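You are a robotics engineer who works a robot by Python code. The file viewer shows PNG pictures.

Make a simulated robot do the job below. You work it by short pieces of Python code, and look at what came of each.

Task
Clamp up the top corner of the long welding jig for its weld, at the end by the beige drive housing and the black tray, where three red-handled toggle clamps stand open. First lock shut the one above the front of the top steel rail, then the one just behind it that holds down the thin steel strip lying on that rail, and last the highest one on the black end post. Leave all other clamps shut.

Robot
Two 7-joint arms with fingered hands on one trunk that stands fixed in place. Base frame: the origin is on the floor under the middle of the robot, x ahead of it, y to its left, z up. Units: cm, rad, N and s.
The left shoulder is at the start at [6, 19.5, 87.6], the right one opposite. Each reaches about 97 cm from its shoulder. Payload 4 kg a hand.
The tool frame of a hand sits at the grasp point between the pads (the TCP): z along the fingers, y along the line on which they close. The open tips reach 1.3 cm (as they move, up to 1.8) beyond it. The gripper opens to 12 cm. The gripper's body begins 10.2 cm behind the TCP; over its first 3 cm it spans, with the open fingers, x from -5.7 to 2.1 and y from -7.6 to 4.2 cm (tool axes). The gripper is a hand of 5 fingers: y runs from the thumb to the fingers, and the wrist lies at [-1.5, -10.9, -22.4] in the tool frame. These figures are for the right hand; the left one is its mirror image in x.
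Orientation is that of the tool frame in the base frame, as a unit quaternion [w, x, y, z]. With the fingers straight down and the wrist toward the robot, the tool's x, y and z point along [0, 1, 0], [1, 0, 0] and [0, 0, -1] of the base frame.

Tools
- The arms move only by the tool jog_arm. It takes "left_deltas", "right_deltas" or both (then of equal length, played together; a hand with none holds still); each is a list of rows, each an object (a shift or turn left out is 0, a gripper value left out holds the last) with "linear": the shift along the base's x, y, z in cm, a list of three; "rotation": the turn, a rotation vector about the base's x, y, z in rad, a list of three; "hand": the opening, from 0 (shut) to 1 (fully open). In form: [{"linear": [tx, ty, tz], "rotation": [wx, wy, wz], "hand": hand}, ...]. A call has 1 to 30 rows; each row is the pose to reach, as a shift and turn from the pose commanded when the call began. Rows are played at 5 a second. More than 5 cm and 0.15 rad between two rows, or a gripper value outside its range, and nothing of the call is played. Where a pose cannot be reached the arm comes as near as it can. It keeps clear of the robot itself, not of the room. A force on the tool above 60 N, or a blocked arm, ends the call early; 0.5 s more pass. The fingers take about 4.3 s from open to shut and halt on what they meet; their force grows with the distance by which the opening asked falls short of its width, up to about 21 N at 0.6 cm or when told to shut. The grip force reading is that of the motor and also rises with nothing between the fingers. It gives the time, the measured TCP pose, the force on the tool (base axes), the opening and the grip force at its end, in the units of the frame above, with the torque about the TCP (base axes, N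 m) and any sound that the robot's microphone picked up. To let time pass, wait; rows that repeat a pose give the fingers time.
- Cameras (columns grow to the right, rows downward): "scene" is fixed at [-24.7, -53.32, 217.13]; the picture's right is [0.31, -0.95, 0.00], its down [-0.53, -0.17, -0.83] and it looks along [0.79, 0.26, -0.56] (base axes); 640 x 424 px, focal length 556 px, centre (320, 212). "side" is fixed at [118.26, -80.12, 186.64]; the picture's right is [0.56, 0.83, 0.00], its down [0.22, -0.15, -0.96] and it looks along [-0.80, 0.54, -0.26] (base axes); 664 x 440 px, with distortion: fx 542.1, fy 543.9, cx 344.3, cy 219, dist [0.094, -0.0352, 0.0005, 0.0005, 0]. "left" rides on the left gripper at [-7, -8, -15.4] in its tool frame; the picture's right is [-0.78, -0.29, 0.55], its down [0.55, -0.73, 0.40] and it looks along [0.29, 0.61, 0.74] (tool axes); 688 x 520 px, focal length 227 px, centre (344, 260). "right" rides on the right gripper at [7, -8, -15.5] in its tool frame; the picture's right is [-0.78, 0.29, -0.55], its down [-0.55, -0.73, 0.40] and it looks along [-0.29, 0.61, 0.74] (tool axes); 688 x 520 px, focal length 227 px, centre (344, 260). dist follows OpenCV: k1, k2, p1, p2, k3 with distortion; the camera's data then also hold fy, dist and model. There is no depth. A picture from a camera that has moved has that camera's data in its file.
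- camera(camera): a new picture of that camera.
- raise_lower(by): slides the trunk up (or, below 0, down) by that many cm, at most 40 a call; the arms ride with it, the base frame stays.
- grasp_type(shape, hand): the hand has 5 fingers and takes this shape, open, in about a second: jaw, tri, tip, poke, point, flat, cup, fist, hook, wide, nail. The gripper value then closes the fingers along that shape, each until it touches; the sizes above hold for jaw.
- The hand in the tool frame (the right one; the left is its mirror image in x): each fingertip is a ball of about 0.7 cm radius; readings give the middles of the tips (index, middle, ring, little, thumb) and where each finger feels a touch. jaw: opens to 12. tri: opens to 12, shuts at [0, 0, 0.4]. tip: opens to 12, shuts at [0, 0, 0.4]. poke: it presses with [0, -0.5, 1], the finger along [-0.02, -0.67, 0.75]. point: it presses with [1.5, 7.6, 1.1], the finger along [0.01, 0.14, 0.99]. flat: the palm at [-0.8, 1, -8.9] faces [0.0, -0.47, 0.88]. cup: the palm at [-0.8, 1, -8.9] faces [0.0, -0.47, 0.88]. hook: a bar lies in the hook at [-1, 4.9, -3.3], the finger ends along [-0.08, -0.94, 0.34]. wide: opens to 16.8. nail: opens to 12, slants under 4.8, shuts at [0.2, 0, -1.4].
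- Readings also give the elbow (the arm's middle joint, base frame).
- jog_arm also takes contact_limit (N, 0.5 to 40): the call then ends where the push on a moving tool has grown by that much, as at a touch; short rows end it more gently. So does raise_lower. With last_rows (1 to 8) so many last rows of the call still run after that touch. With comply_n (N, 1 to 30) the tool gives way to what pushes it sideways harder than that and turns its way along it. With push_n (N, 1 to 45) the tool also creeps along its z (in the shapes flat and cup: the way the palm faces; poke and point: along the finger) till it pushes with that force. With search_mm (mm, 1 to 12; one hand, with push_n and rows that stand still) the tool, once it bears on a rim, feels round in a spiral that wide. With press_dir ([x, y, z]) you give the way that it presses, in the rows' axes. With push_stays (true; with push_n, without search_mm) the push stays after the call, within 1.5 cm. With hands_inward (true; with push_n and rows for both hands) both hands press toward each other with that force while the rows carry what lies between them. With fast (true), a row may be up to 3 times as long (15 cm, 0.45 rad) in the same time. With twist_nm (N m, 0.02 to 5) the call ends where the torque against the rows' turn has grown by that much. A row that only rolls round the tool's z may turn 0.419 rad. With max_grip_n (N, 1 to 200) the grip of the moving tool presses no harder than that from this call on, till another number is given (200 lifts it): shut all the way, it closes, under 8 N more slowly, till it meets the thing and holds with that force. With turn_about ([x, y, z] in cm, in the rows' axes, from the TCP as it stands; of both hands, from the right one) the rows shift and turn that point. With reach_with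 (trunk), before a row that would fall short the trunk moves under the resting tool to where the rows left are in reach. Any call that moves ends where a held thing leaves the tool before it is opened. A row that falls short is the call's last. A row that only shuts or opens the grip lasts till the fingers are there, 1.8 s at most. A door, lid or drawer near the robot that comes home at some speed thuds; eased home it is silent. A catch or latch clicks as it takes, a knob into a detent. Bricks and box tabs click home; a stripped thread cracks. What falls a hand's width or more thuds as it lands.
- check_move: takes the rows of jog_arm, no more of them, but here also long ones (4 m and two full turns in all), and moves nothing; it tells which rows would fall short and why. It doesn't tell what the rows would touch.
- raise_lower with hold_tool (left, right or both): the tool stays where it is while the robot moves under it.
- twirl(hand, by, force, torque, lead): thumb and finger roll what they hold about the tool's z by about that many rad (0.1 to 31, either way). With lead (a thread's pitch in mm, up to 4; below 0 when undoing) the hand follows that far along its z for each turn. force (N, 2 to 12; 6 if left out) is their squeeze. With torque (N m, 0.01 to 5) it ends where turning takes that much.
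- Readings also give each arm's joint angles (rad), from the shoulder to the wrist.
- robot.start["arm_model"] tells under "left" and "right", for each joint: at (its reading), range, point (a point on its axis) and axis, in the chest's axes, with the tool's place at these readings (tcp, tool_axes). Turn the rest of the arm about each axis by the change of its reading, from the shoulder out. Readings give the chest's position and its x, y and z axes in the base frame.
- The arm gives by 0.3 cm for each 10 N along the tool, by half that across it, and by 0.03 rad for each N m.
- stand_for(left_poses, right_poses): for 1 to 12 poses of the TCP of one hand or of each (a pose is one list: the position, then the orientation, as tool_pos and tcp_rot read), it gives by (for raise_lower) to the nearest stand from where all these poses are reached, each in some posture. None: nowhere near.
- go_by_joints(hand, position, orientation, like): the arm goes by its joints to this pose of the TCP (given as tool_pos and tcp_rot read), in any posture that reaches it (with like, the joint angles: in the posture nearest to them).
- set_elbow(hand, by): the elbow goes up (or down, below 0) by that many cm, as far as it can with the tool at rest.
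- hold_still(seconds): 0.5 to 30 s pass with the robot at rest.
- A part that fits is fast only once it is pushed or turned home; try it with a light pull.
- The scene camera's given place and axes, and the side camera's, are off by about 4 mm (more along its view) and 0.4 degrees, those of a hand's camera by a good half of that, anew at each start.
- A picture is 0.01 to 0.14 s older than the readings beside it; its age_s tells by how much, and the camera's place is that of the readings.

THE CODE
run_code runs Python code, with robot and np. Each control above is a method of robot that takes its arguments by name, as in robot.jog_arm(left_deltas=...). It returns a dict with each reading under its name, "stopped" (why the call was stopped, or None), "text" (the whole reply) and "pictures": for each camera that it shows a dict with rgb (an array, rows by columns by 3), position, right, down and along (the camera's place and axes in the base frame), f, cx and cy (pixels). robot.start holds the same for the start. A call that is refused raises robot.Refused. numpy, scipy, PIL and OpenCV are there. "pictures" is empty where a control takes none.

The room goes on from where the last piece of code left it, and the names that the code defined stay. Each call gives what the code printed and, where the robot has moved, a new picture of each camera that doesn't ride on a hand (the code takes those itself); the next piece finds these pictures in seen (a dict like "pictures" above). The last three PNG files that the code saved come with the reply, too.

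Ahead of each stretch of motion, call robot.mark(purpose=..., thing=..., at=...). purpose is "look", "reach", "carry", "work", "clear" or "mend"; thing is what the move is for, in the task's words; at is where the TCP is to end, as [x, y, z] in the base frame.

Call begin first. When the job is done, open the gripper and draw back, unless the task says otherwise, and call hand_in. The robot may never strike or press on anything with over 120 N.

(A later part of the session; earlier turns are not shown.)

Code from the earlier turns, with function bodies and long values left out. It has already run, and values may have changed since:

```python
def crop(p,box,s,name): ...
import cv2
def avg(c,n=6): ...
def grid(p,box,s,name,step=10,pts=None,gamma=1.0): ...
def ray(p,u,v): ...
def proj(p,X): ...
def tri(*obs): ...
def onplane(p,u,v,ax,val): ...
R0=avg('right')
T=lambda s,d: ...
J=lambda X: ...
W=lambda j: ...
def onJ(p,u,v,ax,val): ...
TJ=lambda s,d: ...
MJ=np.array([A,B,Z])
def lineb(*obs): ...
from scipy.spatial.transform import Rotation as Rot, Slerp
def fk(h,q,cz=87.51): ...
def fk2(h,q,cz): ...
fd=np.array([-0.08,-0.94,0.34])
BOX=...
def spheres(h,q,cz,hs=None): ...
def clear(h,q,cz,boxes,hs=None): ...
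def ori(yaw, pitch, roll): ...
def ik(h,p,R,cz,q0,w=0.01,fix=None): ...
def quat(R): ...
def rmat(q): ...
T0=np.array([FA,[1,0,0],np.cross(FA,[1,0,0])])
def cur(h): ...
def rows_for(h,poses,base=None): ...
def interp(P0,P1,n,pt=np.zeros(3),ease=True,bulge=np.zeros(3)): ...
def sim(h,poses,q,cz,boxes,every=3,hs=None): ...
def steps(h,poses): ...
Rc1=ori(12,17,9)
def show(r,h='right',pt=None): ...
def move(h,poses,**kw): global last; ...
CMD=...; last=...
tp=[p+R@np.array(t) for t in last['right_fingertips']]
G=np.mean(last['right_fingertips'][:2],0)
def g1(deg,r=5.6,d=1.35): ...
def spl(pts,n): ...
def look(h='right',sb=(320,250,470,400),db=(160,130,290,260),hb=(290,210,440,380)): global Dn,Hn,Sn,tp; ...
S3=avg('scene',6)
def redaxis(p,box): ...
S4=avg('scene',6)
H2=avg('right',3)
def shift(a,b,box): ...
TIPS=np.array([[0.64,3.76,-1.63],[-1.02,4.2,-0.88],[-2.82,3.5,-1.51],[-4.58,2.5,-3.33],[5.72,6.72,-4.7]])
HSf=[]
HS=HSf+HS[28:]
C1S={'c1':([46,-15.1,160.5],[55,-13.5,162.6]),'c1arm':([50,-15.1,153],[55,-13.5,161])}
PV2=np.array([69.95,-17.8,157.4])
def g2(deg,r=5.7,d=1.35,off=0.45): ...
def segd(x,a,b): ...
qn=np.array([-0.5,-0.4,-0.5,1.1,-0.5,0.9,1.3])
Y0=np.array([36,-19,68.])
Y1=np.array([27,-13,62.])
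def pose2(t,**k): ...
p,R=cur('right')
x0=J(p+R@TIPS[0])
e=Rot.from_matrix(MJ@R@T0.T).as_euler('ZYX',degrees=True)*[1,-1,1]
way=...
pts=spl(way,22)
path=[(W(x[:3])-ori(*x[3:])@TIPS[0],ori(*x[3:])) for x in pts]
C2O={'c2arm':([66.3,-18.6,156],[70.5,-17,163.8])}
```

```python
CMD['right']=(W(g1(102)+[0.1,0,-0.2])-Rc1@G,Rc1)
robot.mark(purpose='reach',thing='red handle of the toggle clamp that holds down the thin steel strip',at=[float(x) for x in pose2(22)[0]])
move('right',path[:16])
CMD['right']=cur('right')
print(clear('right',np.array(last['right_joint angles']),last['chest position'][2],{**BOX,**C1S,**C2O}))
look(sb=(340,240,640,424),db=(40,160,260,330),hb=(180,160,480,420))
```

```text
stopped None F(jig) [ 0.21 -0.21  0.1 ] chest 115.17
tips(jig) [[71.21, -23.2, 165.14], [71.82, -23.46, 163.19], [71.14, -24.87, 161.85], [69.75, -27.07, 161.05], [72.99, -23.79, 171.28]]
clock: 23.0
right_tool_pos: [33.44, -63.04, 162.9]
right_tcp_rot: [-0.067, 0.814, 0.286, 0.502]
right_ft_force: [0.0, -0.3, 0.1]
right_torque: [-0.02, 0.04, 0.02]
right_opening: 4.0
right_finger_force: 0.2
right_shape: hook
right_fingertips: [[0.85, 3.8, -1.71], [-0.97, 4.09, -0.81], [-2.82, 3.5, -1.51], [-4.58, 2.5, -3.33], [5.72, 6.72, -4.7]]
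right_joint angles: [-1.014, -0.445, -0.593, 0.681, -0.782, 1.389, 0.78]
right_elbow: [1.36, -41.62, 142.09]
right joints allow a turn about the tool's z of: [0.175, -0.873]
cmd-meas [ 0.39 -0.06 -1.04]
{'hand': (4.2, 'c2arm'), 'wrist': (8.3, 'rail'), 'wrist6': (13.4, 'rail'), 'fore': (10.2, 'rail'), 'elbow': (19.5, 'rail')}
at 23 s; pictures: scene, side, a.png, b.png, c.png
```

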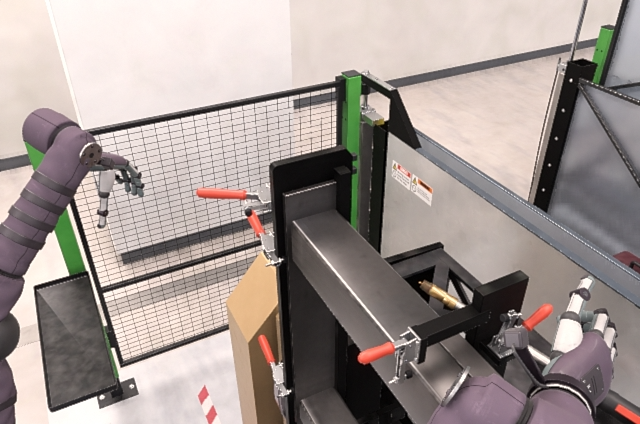

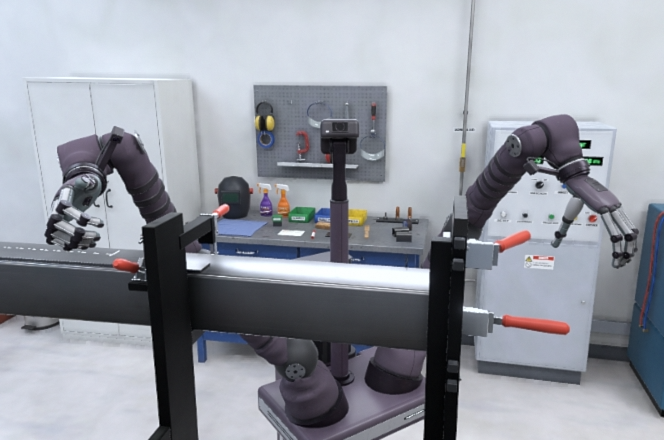

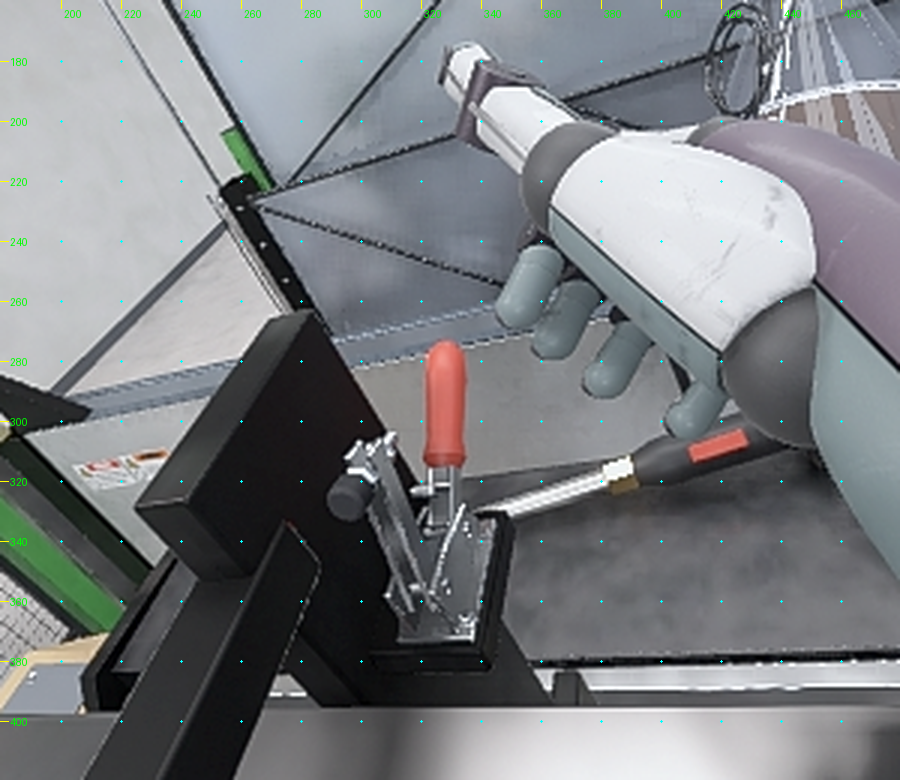

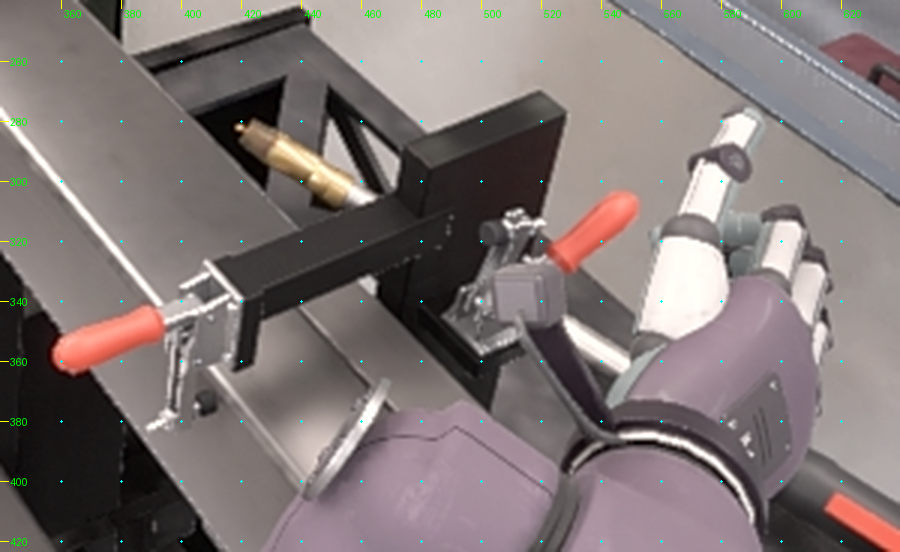

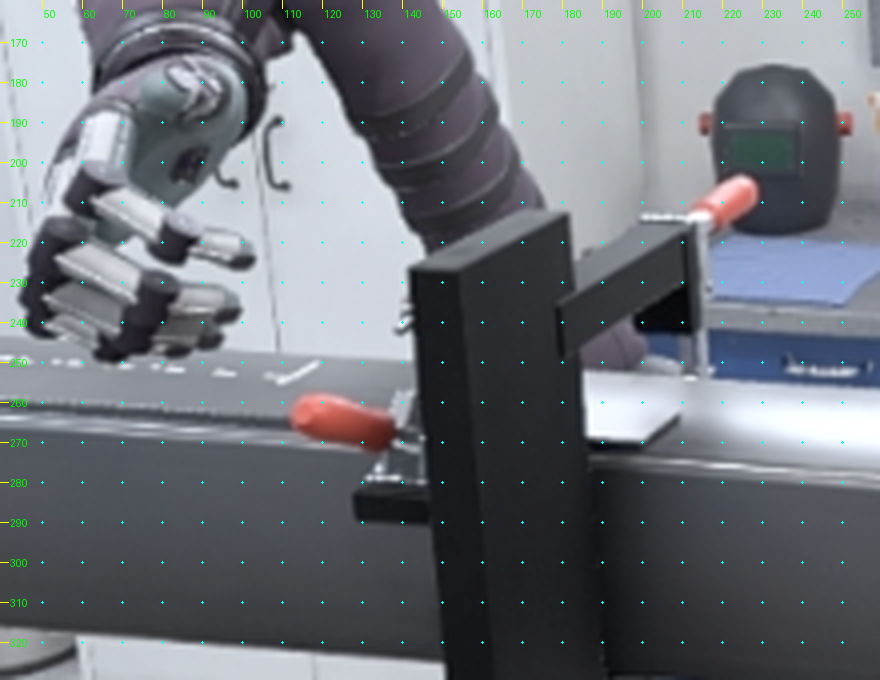

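```python
print('spring back',shift(S4,Sn,(388,339,404,349)))
S5,D5,H5=Sn,Dn,Hn
e=redaxis(S5,(354,338,398,368));x0,x1=[onJ(S5,*u,1,-14.8) for u in e];print(x0,x1,np.degrees(np.arctan((x1[2]-x0[2])/(x1[0]-x0[0]))))
print('c2 by hand cam',onJ(Hn,328.3,274,2,160.95),onJ(Hn,327.7,313.5,2,158.7),onJ(Hn,328.3,274,0,76.2),onJ(Hn,327.7,313.5,0,72.2))
print('idx tip by fixed',TJ((561,318.5),(99.5,223.5)),J(tp[0]))
p,R=cur('right');x0=J(p+R@TIPS[0]);e=Rot.from_matrix(MJ@R@T0.T).as_euler('ZYX',degrees=True)*[1,-1,1];print(x0,e)
TIPS[0]=[0.8,3.8,-1.68]
way=[[*x0,*e],[76.0,-21.8,160.5,35.5,-19,67],[76.8,-19.8,158.7,*Y0],[*g2(22),*Y0]]
pts=spl(way,9);path=[(W(x[:3])-ori(*x[3:])@TIPS[0],ori(*x[3:])) for x in pts]
print(pts)
sim('right',path,np.array(last['right_joint angles']),115.1,{**BOX,**C1S,**C2O},1)
u=np.array([np.cos(.495),0,np.sin(.495)])
print([round(min(segd(MJ@(p+R@c),PV2,PV2+6.8*u)-rr-.68 for c,rr in HS),1) for p,R in path])
grid(Hn,(270,240,420,390),7,'a.png',gamma=.7,pts=[W(PV2+u*s) for s in (0,2.6,7.3)]+tp)
```

```text
spring back (0.986, array([-0.01, -0.07]))
[ 51.47 -14.8  161.68] [ 45.4  -14.8  162.09] -3.864191401008692
c2 by hand cam [ 76.26 -18.11 160.95] [ 72.08 -18.08 158.7 ] [ 76.2  -18.14 160.99] [ 72.2  -18.   158.58]
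idx tip by fixed (array([ 71.68, -23.33, 165.07]), 0.03) [ 71.21 -23.2  165.14]
[ 71.21 -23.24 164.91] [ 33.58 -16.35  62.98]
[[ 72.64 -22.98 163.71  34.14 -17.22  64.16]
 [ 73.98 -22.68 162.54  34.67 -18.01  65.27]
 [ 75.15 -22.29 161.44  35.14 -18.64  66.26]
 [ 76.05 -21.76 160.44  35.52 -19.01  67.04]
 [ 76.61 -21.07 159.59  35.79 -19.11  67.59]
 [ 76.82 -20.24 158.93  35.95 -19.04  67.91]
 [ 76.69 -19.33 158.53  36.03 -18.97  68.05]
 [ 76.29 -18.35 158.35  36.03 -18.97  68.06]
 [ 75.74 -17.35 158.28  36.   -19.    68.  ]]
0 [-1.08 -0.46 -0.66  0.68 -0.79  1.38  0.79] 0.0 [ 31.11 -28.87 141.83] {'hand': (4.1, 'c2arm'), 'wrist': (7.0, 'rail')}
1 [-1.14 -0.46 -0.72  0.68 -0.8   1.38  0.79] 0.0 [ 31.98 -28.73 141.48] {'hand': (4.6, 'c2arm'), 'wrist': (6.0, 'rail'), 'fore': (6.7, 'rail')}
2 [-1.18 -0.47 -0.76  0.69 -0.8   1.37  0.8 ] 0.0 [ 32.62 -28.79 141.09] {'hand': (3.9, 'rail'), 'wrist': (5.1, 'rail'), 'fore': (5.4, 'rail')}
3 [-1.18 -0.49 -0.78  0.73 -0.79  1.34  0.82] 0.0 [ 32.87 -29.17 140.65] {'hand': (3.3, 'rail'), 'wrist': (4.2, 'rail'), 'fore': (4.3, 'rail')}
4 [-1.16 -0.51 -0.78  0.79 -0.78  1.3   0.84] 0.0 [ 32.7  -29.87 140.21] {'hand': (2.8, 'rail'), 'wrist': (3.4, 'rail'), 'wrist6': (7.5, 'rail'), 'fore': (3.6, 'rail')}
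5 [-1.12 -0.53 -0.76  0.86 -0.77  1.26  0.87] 0.0 [ 32.24 -30.63 139.85] {'hand': (2.3, 'rail'), 'wrist': (2.7, 'rail'), 'wrist6': (6.7, 'rail'), 'fore': (3.2, 'rail')}
6 [-1.07 -0.54 -0.74  0.93 -0.76  1.22  0.9 ] 0.0 [ 31.62 -31.27 139.65] {'hand': (1.9, 'rail'), 'wrist': (2.3, 'rail'), 'wrist6': (6.1, 'rail'), 'fore': (3.0, 'rail')}
7 [-1.03 -0.55 -0.71  1.   -0.76  1.19  0.93] 0.0 [ 30.92 -31.75 139.6 ] {'hand': (1.5, 'rail'), 'wrist': (2.1, 'rail'), 'wrist6': (5.8, 'rail'), 'fore': (3.2, 'rail')}
8 [-0.99 -0.56 -0.68  1.06 -0.75  1.16  0.96] 0.0 [ 30.21 -32.13 139.63] {'hand': (0.6, 'c2arm'), 'wrist': (2.0, 'rail'), 'wrist6': (5.7, 'rail'), 'fore': (3.6, 'rail')}
[np.float64(4.6), np.float64(3.8), np.float64(3.2), np.float64(2.5), np.float64(2.1), np.float64(1.7), np.float64(1.3), np.float64(0.8), np.float64(0.6)]
at 23 s; pictures: a.png
```

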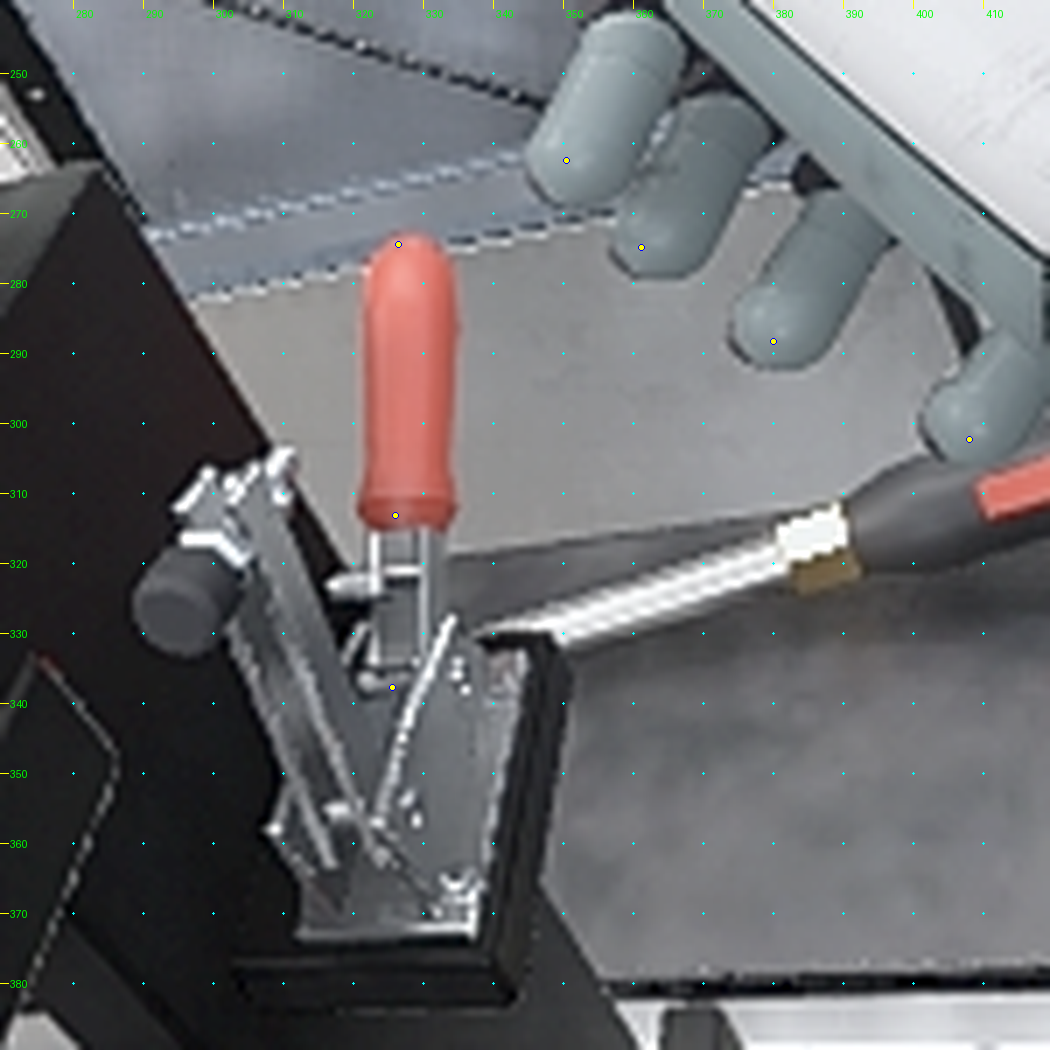

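```python
PV2[1]=-17.9
way[-1]=[*g2(22,r=5.9),*Y0]
pts=spl(way,9);path=[(W(x[:3])-ori(*x[3:])@TIPS[0],ori(*x[3:])) for x in pts]
robot.mark(purpose='reach',thing='red handle of the toggle clamp that holds down the thin steel strip',at=[float(x) for x in path[-1][0]])
move('right',path,contact_limit=8)
print(clear('right',np.array(last['right_joint angles']),last['chest position'][2],{**BOX,**C1S,**C2O}))
look(sb=(440,240,640,424),db=(60,190,200,320),hb=(280,200,440,360))
```

```text
stopped None F(jig) [-0.7   0.57 -1.  ] chest 115.12
tips(jig) [[75.93, -17.51, 158.3], [76.37, -17.67, 156.3], [75.59, -19.04, 154.96], [74.18, -21.24, 154.2], [78.25, -18.31, 164.23]]
clock: 28.1
right_tool_pos: [40.66, -62.13, 156.43]
right_tcp_rot: [-0.114, 0.815, 0.269, 0.5]
right_ft_force: [-0.1, 0.9, -1.0]
right_torque: [0.0, 0.02, 0.03]
right_opening: 4.0
right_finger_force: 0.1
right_shape: hook
right_fingertips: [[0.85, 3.8, -1.71], [-0.97, 4.09, -0.81], [-2.82, 3.5, -1.51], [-4.58, 2.5, -3.33], [5.72, 6.72, -4.7]]
right_joint angles: [-0.99, -0.557, -0.681, 1.044, -0.75, 1.171, 0.951]
right_elbow: [-0.83, -43.96, 139.86]
right joints allow a turn about the tool's z of: [0.524, -1.396]
cmd-meas [-0.    0.07  0.1 ]
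{'hand': (0.7, 'c2arm'), 'wrist': (2.1, 'rail'), 'wrist6': (5.8, 'rail'), 'fore': (3.7, 'rail'), 'elbow': (19.8, 'rail')}
at 28 s; pictures: scene, side, a.png, b.png, c.png
```

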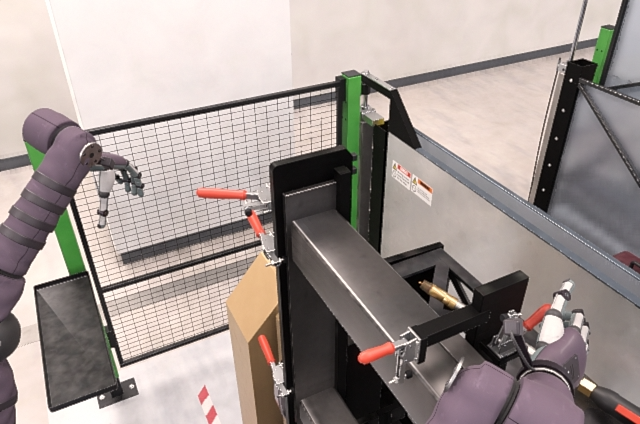

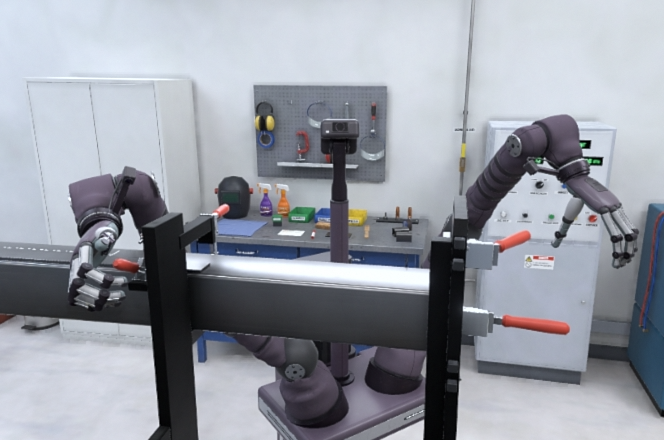

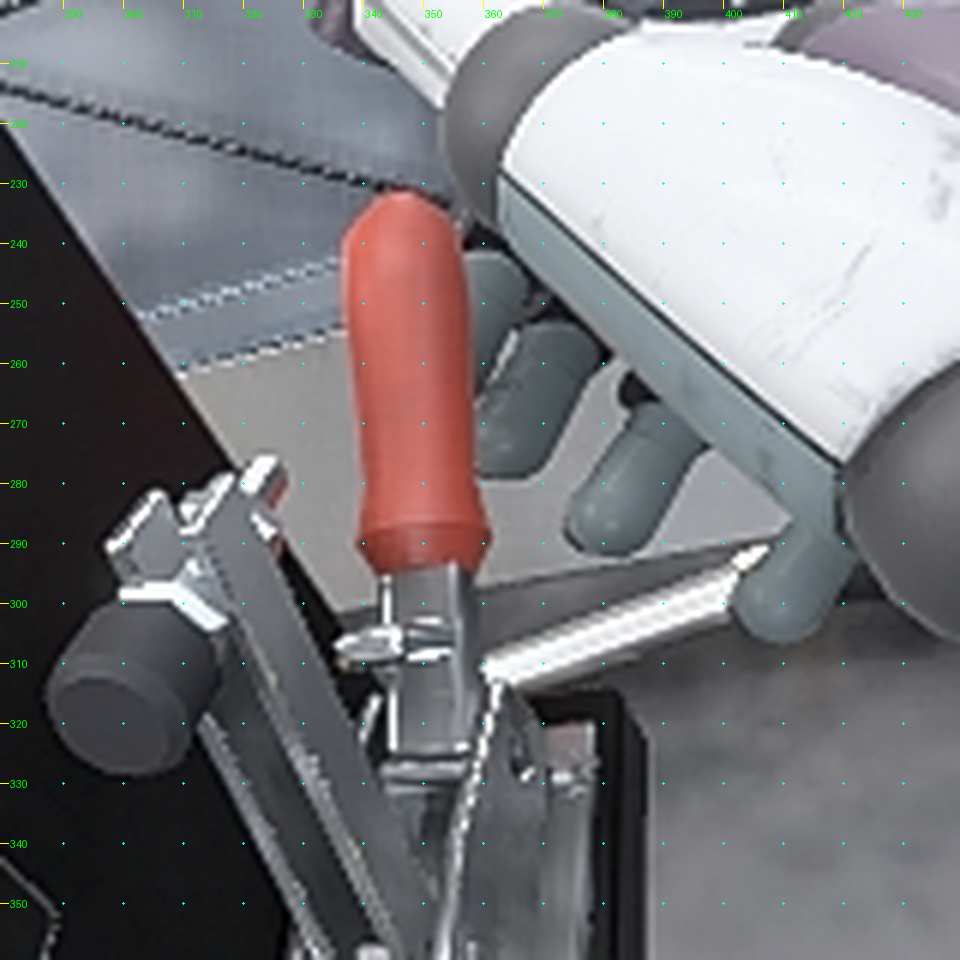

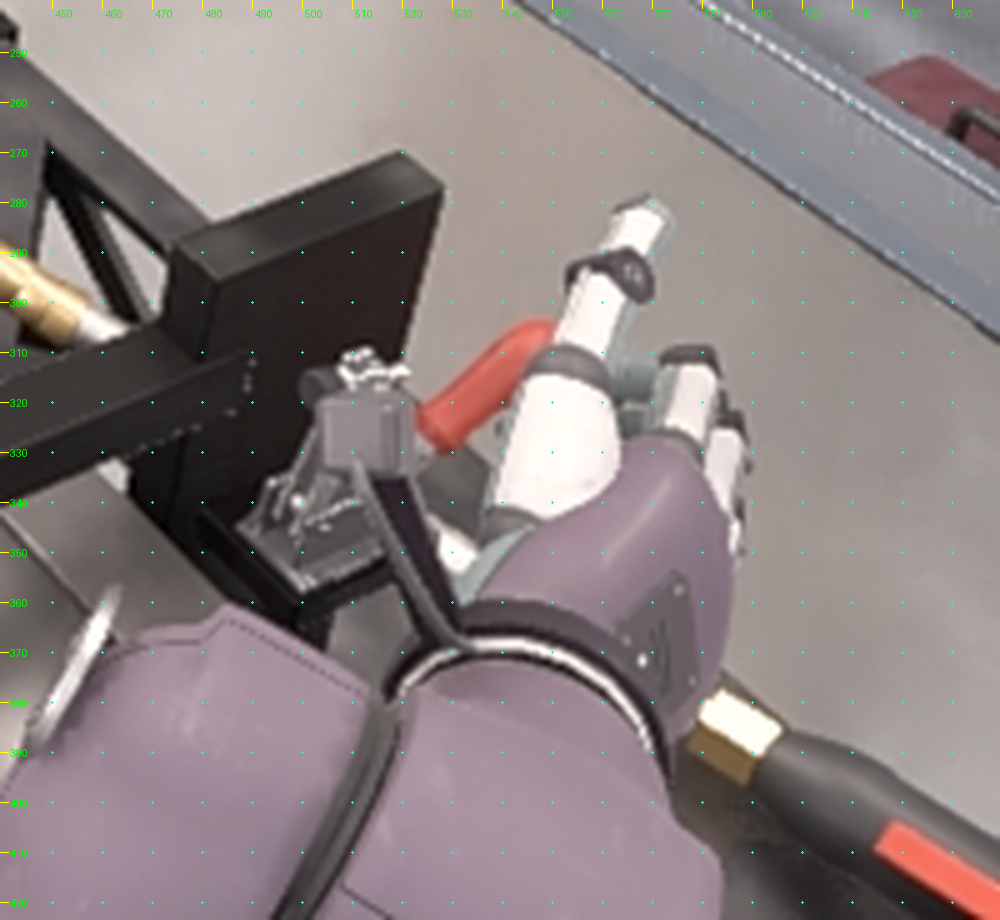

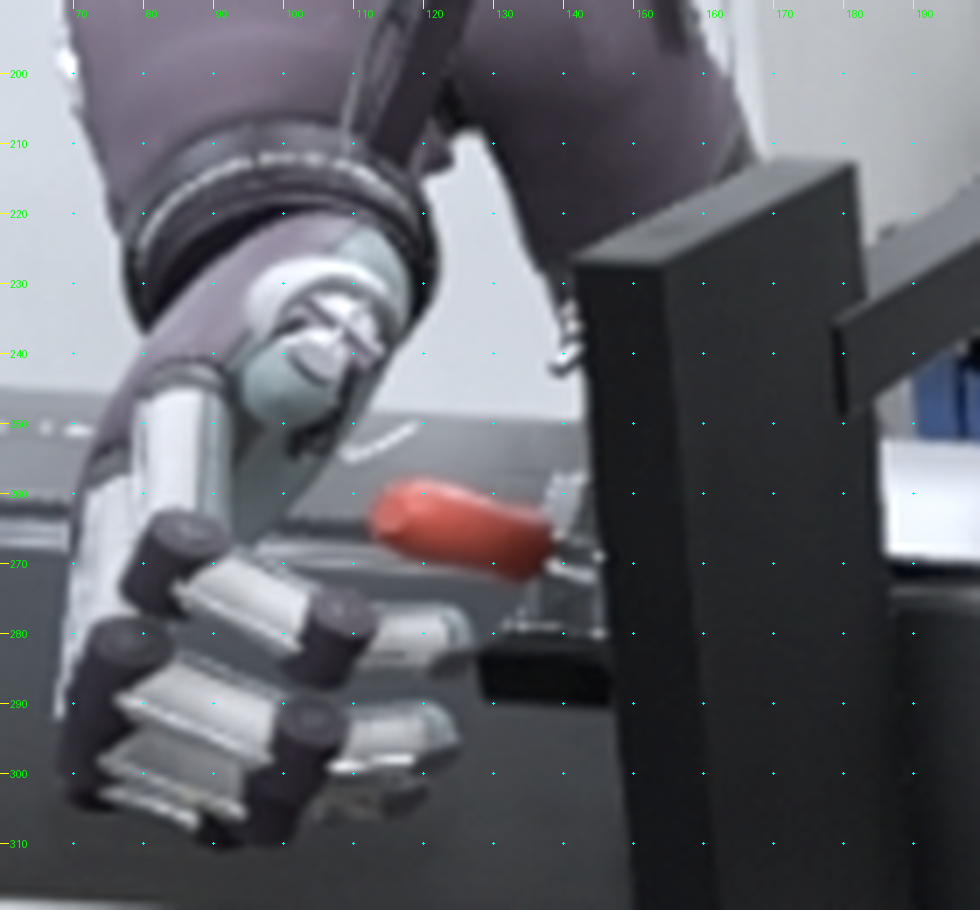

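```python
print('c2 by hand cam',onJ(Hn,346,231.5,2,160.95),onJ(Hn,350.3,289,2,158.7))
robot.mark(purpose='work',thing='toggle clamp that holds down the thin steel strip: pull its handle shut',at=[float(x) for x in pose2(90)[0]])
move('right',[pose2(t,r=5.8,off=0.5) for t in np.linspace(27,80,11)],contact_limit=20)
look(sb=(420,220,620,400),db=(70,180,210,310),hb=(280,200,440,380))
```

```text
c2 by hand cam [ 76.43 -17.97 160.95] [ 72.37 -17.94 158.7 ]
stopped None F(jig) [0.86 1.41 0.1 ] chest 115.2
tips(jig) [[72.12, -17.51, 162.78], [72.89, -17.76, 160.97], [72.15, -19.08, 159.57], [70.61, -21.14, 158.67], [73.66, -18.33, 169.09]]
clock: 30.9
right_tool_pos: [38.59, -59.65, 160.56]
right_tcp_rot: [-0.031, 0.815, 0.255, 0.52]
right_ft_force: [1.6, 0.4, 0.1]
right_torque: [0.0, 0.11, 0.09]
right_opening: 4.0
right_finger_force: 0.1
right_shape: hook
right_fingertips: [[0.74, 3.69, -1.72], [-0.97, 4.09, -0.81], [-2.82, 3.5, -1.51], [-4.58, 2.5, -3.33], [5.72, 6.72, -4.7]]
right_touch: [[0.74, 3.33, -2.16], -, -, -, -]
right_joint angles: [-0.747, -0.578, -0.463, 1.234, -0.859, 1.026, 1.079]
right_elbow: [-4.96, -41.78, 140.27]
right joints allow a turn about the tool's z of: [0.698, -1.571]
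cmd-meas [0.06 0.11 0.04]
at 31 s; pictures: scene, side, a.png, b.png, c.png
```

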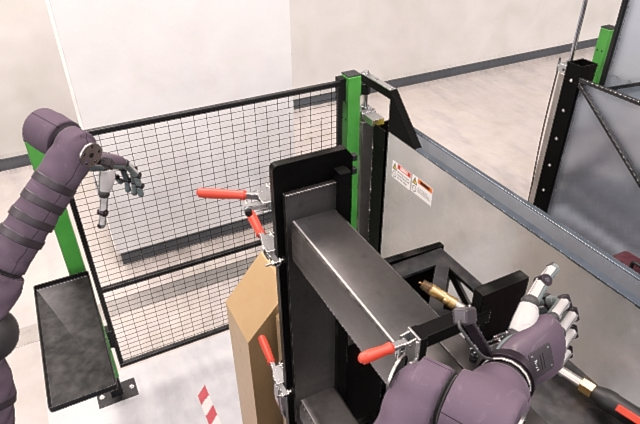

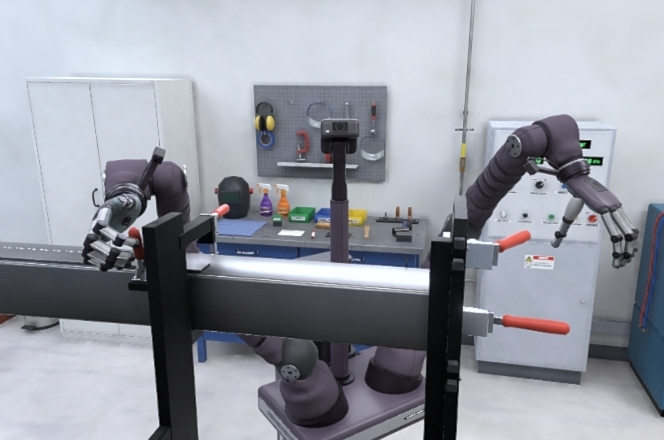

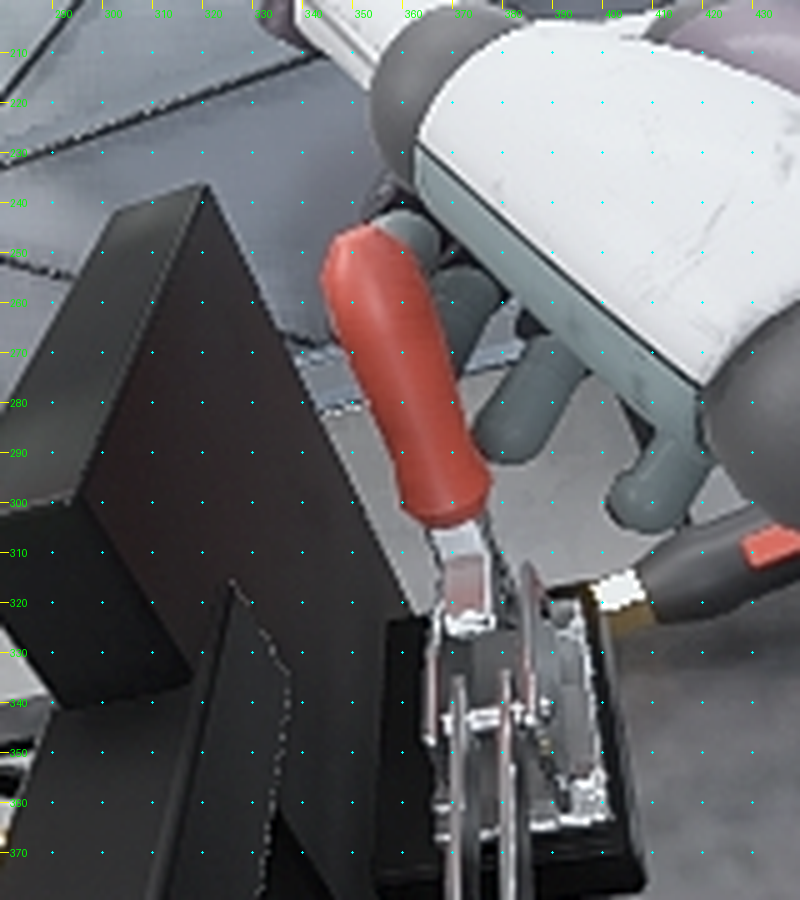

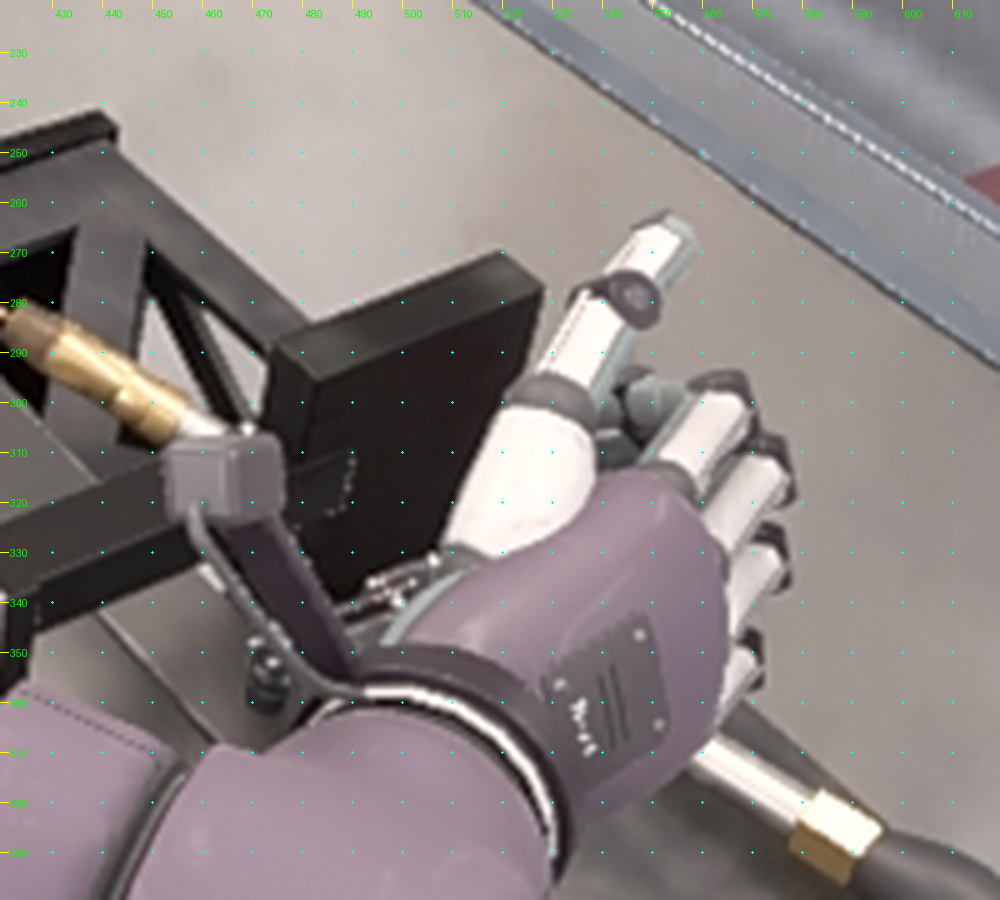

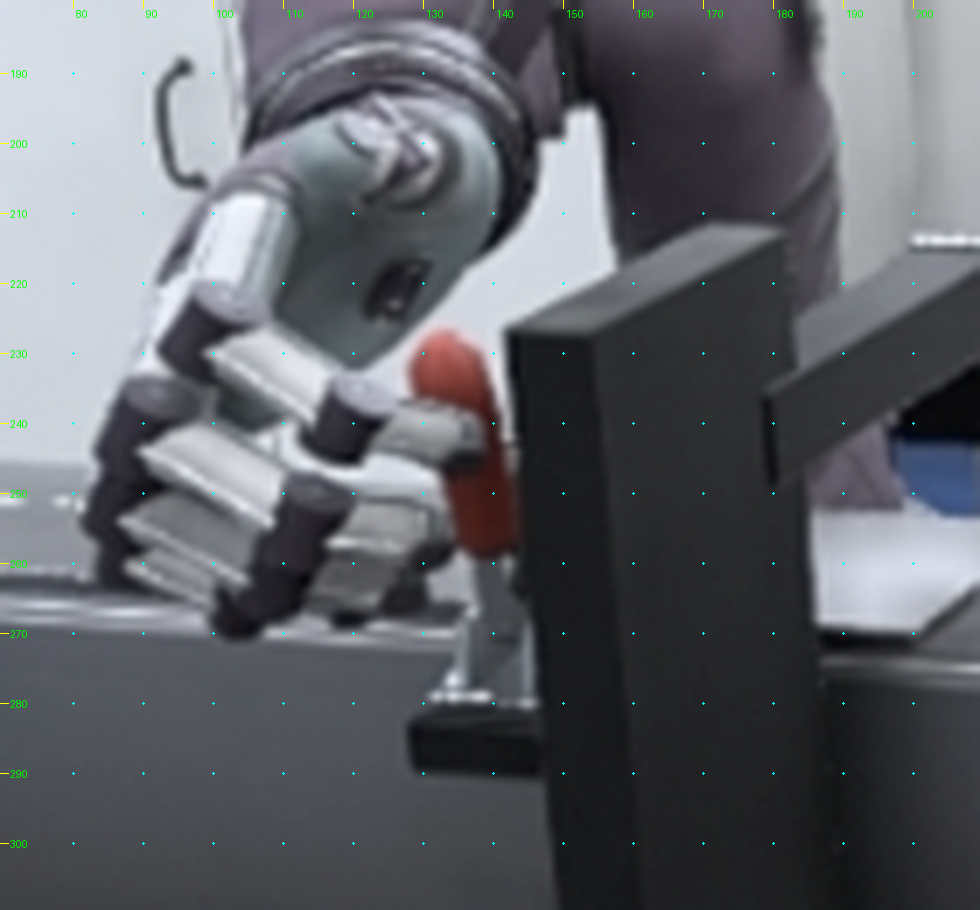

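```python
D6,H6,S6=Dn,Hn,Sn
x=onJ(Dn,133,227,1,-18.33);print(x,np.degrees(np.arctan2(x[2]-157.5,x[0]-70.0)))
p,R=CMD['right']
move('right',[(p+W([-0.4*k,0.02*k,0.05*k]),R) for k in range(1,6)],contact_limit=20)
look(sb=(420,220,620,400),db=(70,180,210,310),hb=(280,200,460,480))
print(shift(D6,Dn,(127,224,139,234)))
```

```text
[ 71.47 -18.33 164.75] 78.53817026913715
stopped None F(jig) [ 7.5  0.8 -0.1] chest 115.27
tips(jig) [[70.88, -17.52, 162.83], [71.27, -17.7, 160.93], [70.65, -19.02, 159.56], [68.98, -21.08, 158.64], [72.09, -18.27, 169.05]]
clock: 32.5
right_tool_pos: [37.48, -58.47, 160.54]
right_tcp_rot: [-0.033, 0.816, 0.254, 0.519]
right_ft_force: [5.9, -4.7, -0.1]
right_torque: [0.09, 0.13, 0.2]
right_opening: 3.97
right_finger_force: 0.1
right_shape: hook
right_fingertips: [[0.77, 4.07, -1.68], [-0.97, 4.09, -0.81], [-2.8, 3.62, -1.48], [-4.58, 2.5, -3.33], [5.72, 6.72, -4.7]]
right_touch: [[0.65, 3.8, -1.84], -, [-2.44, 3.07, -1.35], -, -]
right_joint angles: [-0.689, -0.606, -0.396, 1.285, -0.86, 1.038, 1.108]
right_elbow: [-6.33, -41.54, 140.22]
right joints allow a turn about the tool's z of: [0.698, -1.745]
heard: click
cmd-meas [-0.32  0.15  0.31]
(0.95, array([ 5.82, -3.61]))
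at 32 s; pictures: scene, side, a.png, b.png, c.png
```

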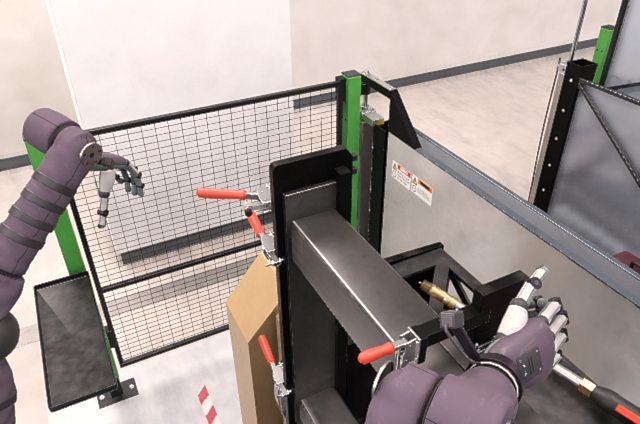

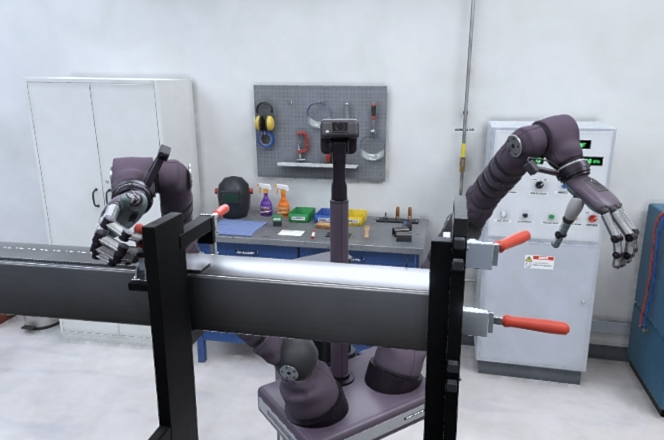

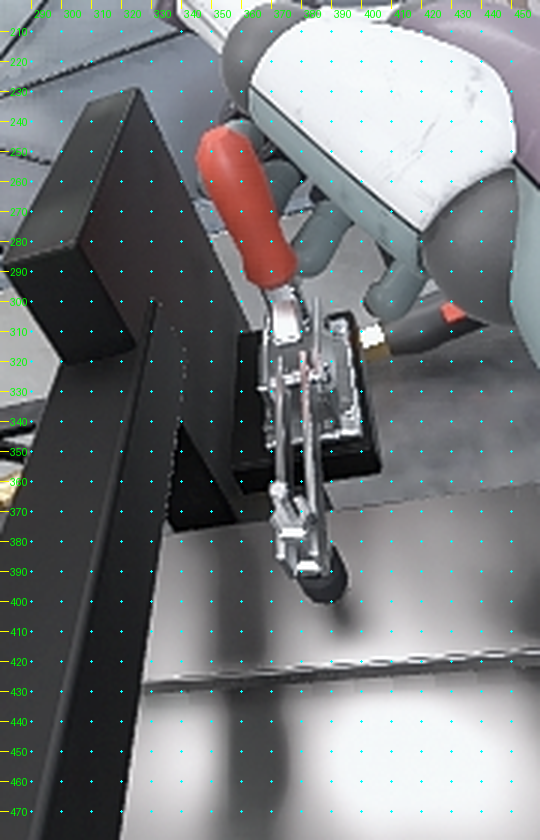

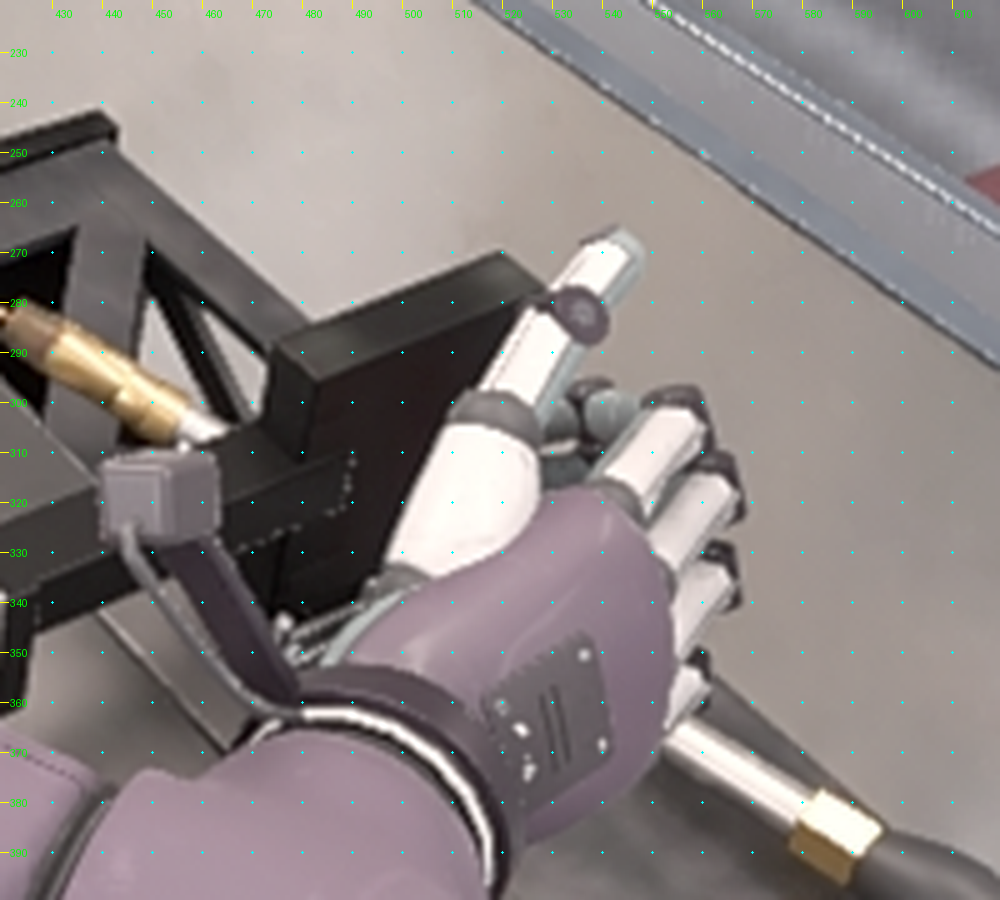

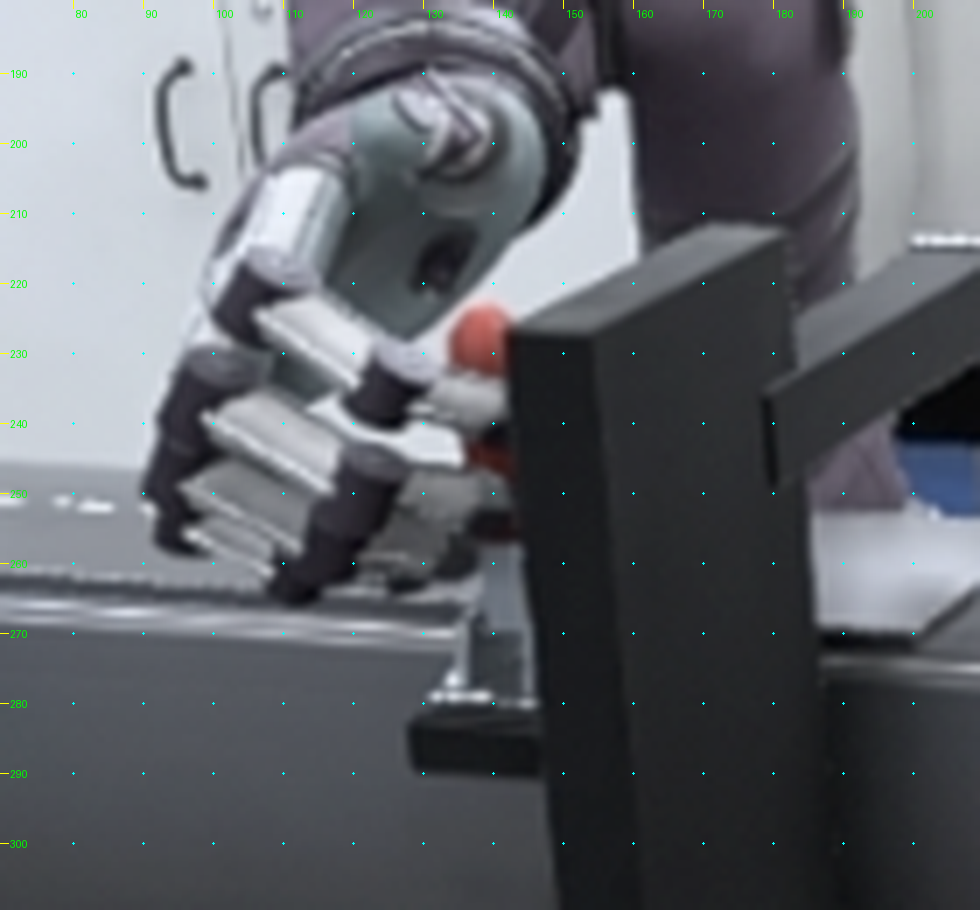

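```python
D7=avg('side',8);H7=avg('right',6);S7=avg('scene',8)
x=onJ(D7,138.8,223.4,1,-18.33);print('c2 tip side',x,np.degrees(np.arctan2(x[2]-157.5,x[0]-70.0)))
grid(H7,(325,230,425,410),6,'a.png',gamma=.7)
grid(S5,(345,315,435,395),12,'b.png',gamma=.8)
grid(D7,(120,190,240,290),9,'c.png',gamma=.7)
print(J(H7['position']))
```

```text
c2 tip side [ 69.95 -18.33 164.86] 90.38923164478048
[ 54.33 -21.76 171.98]
at 32 s; pictures: a.png, b.png, c.png
```

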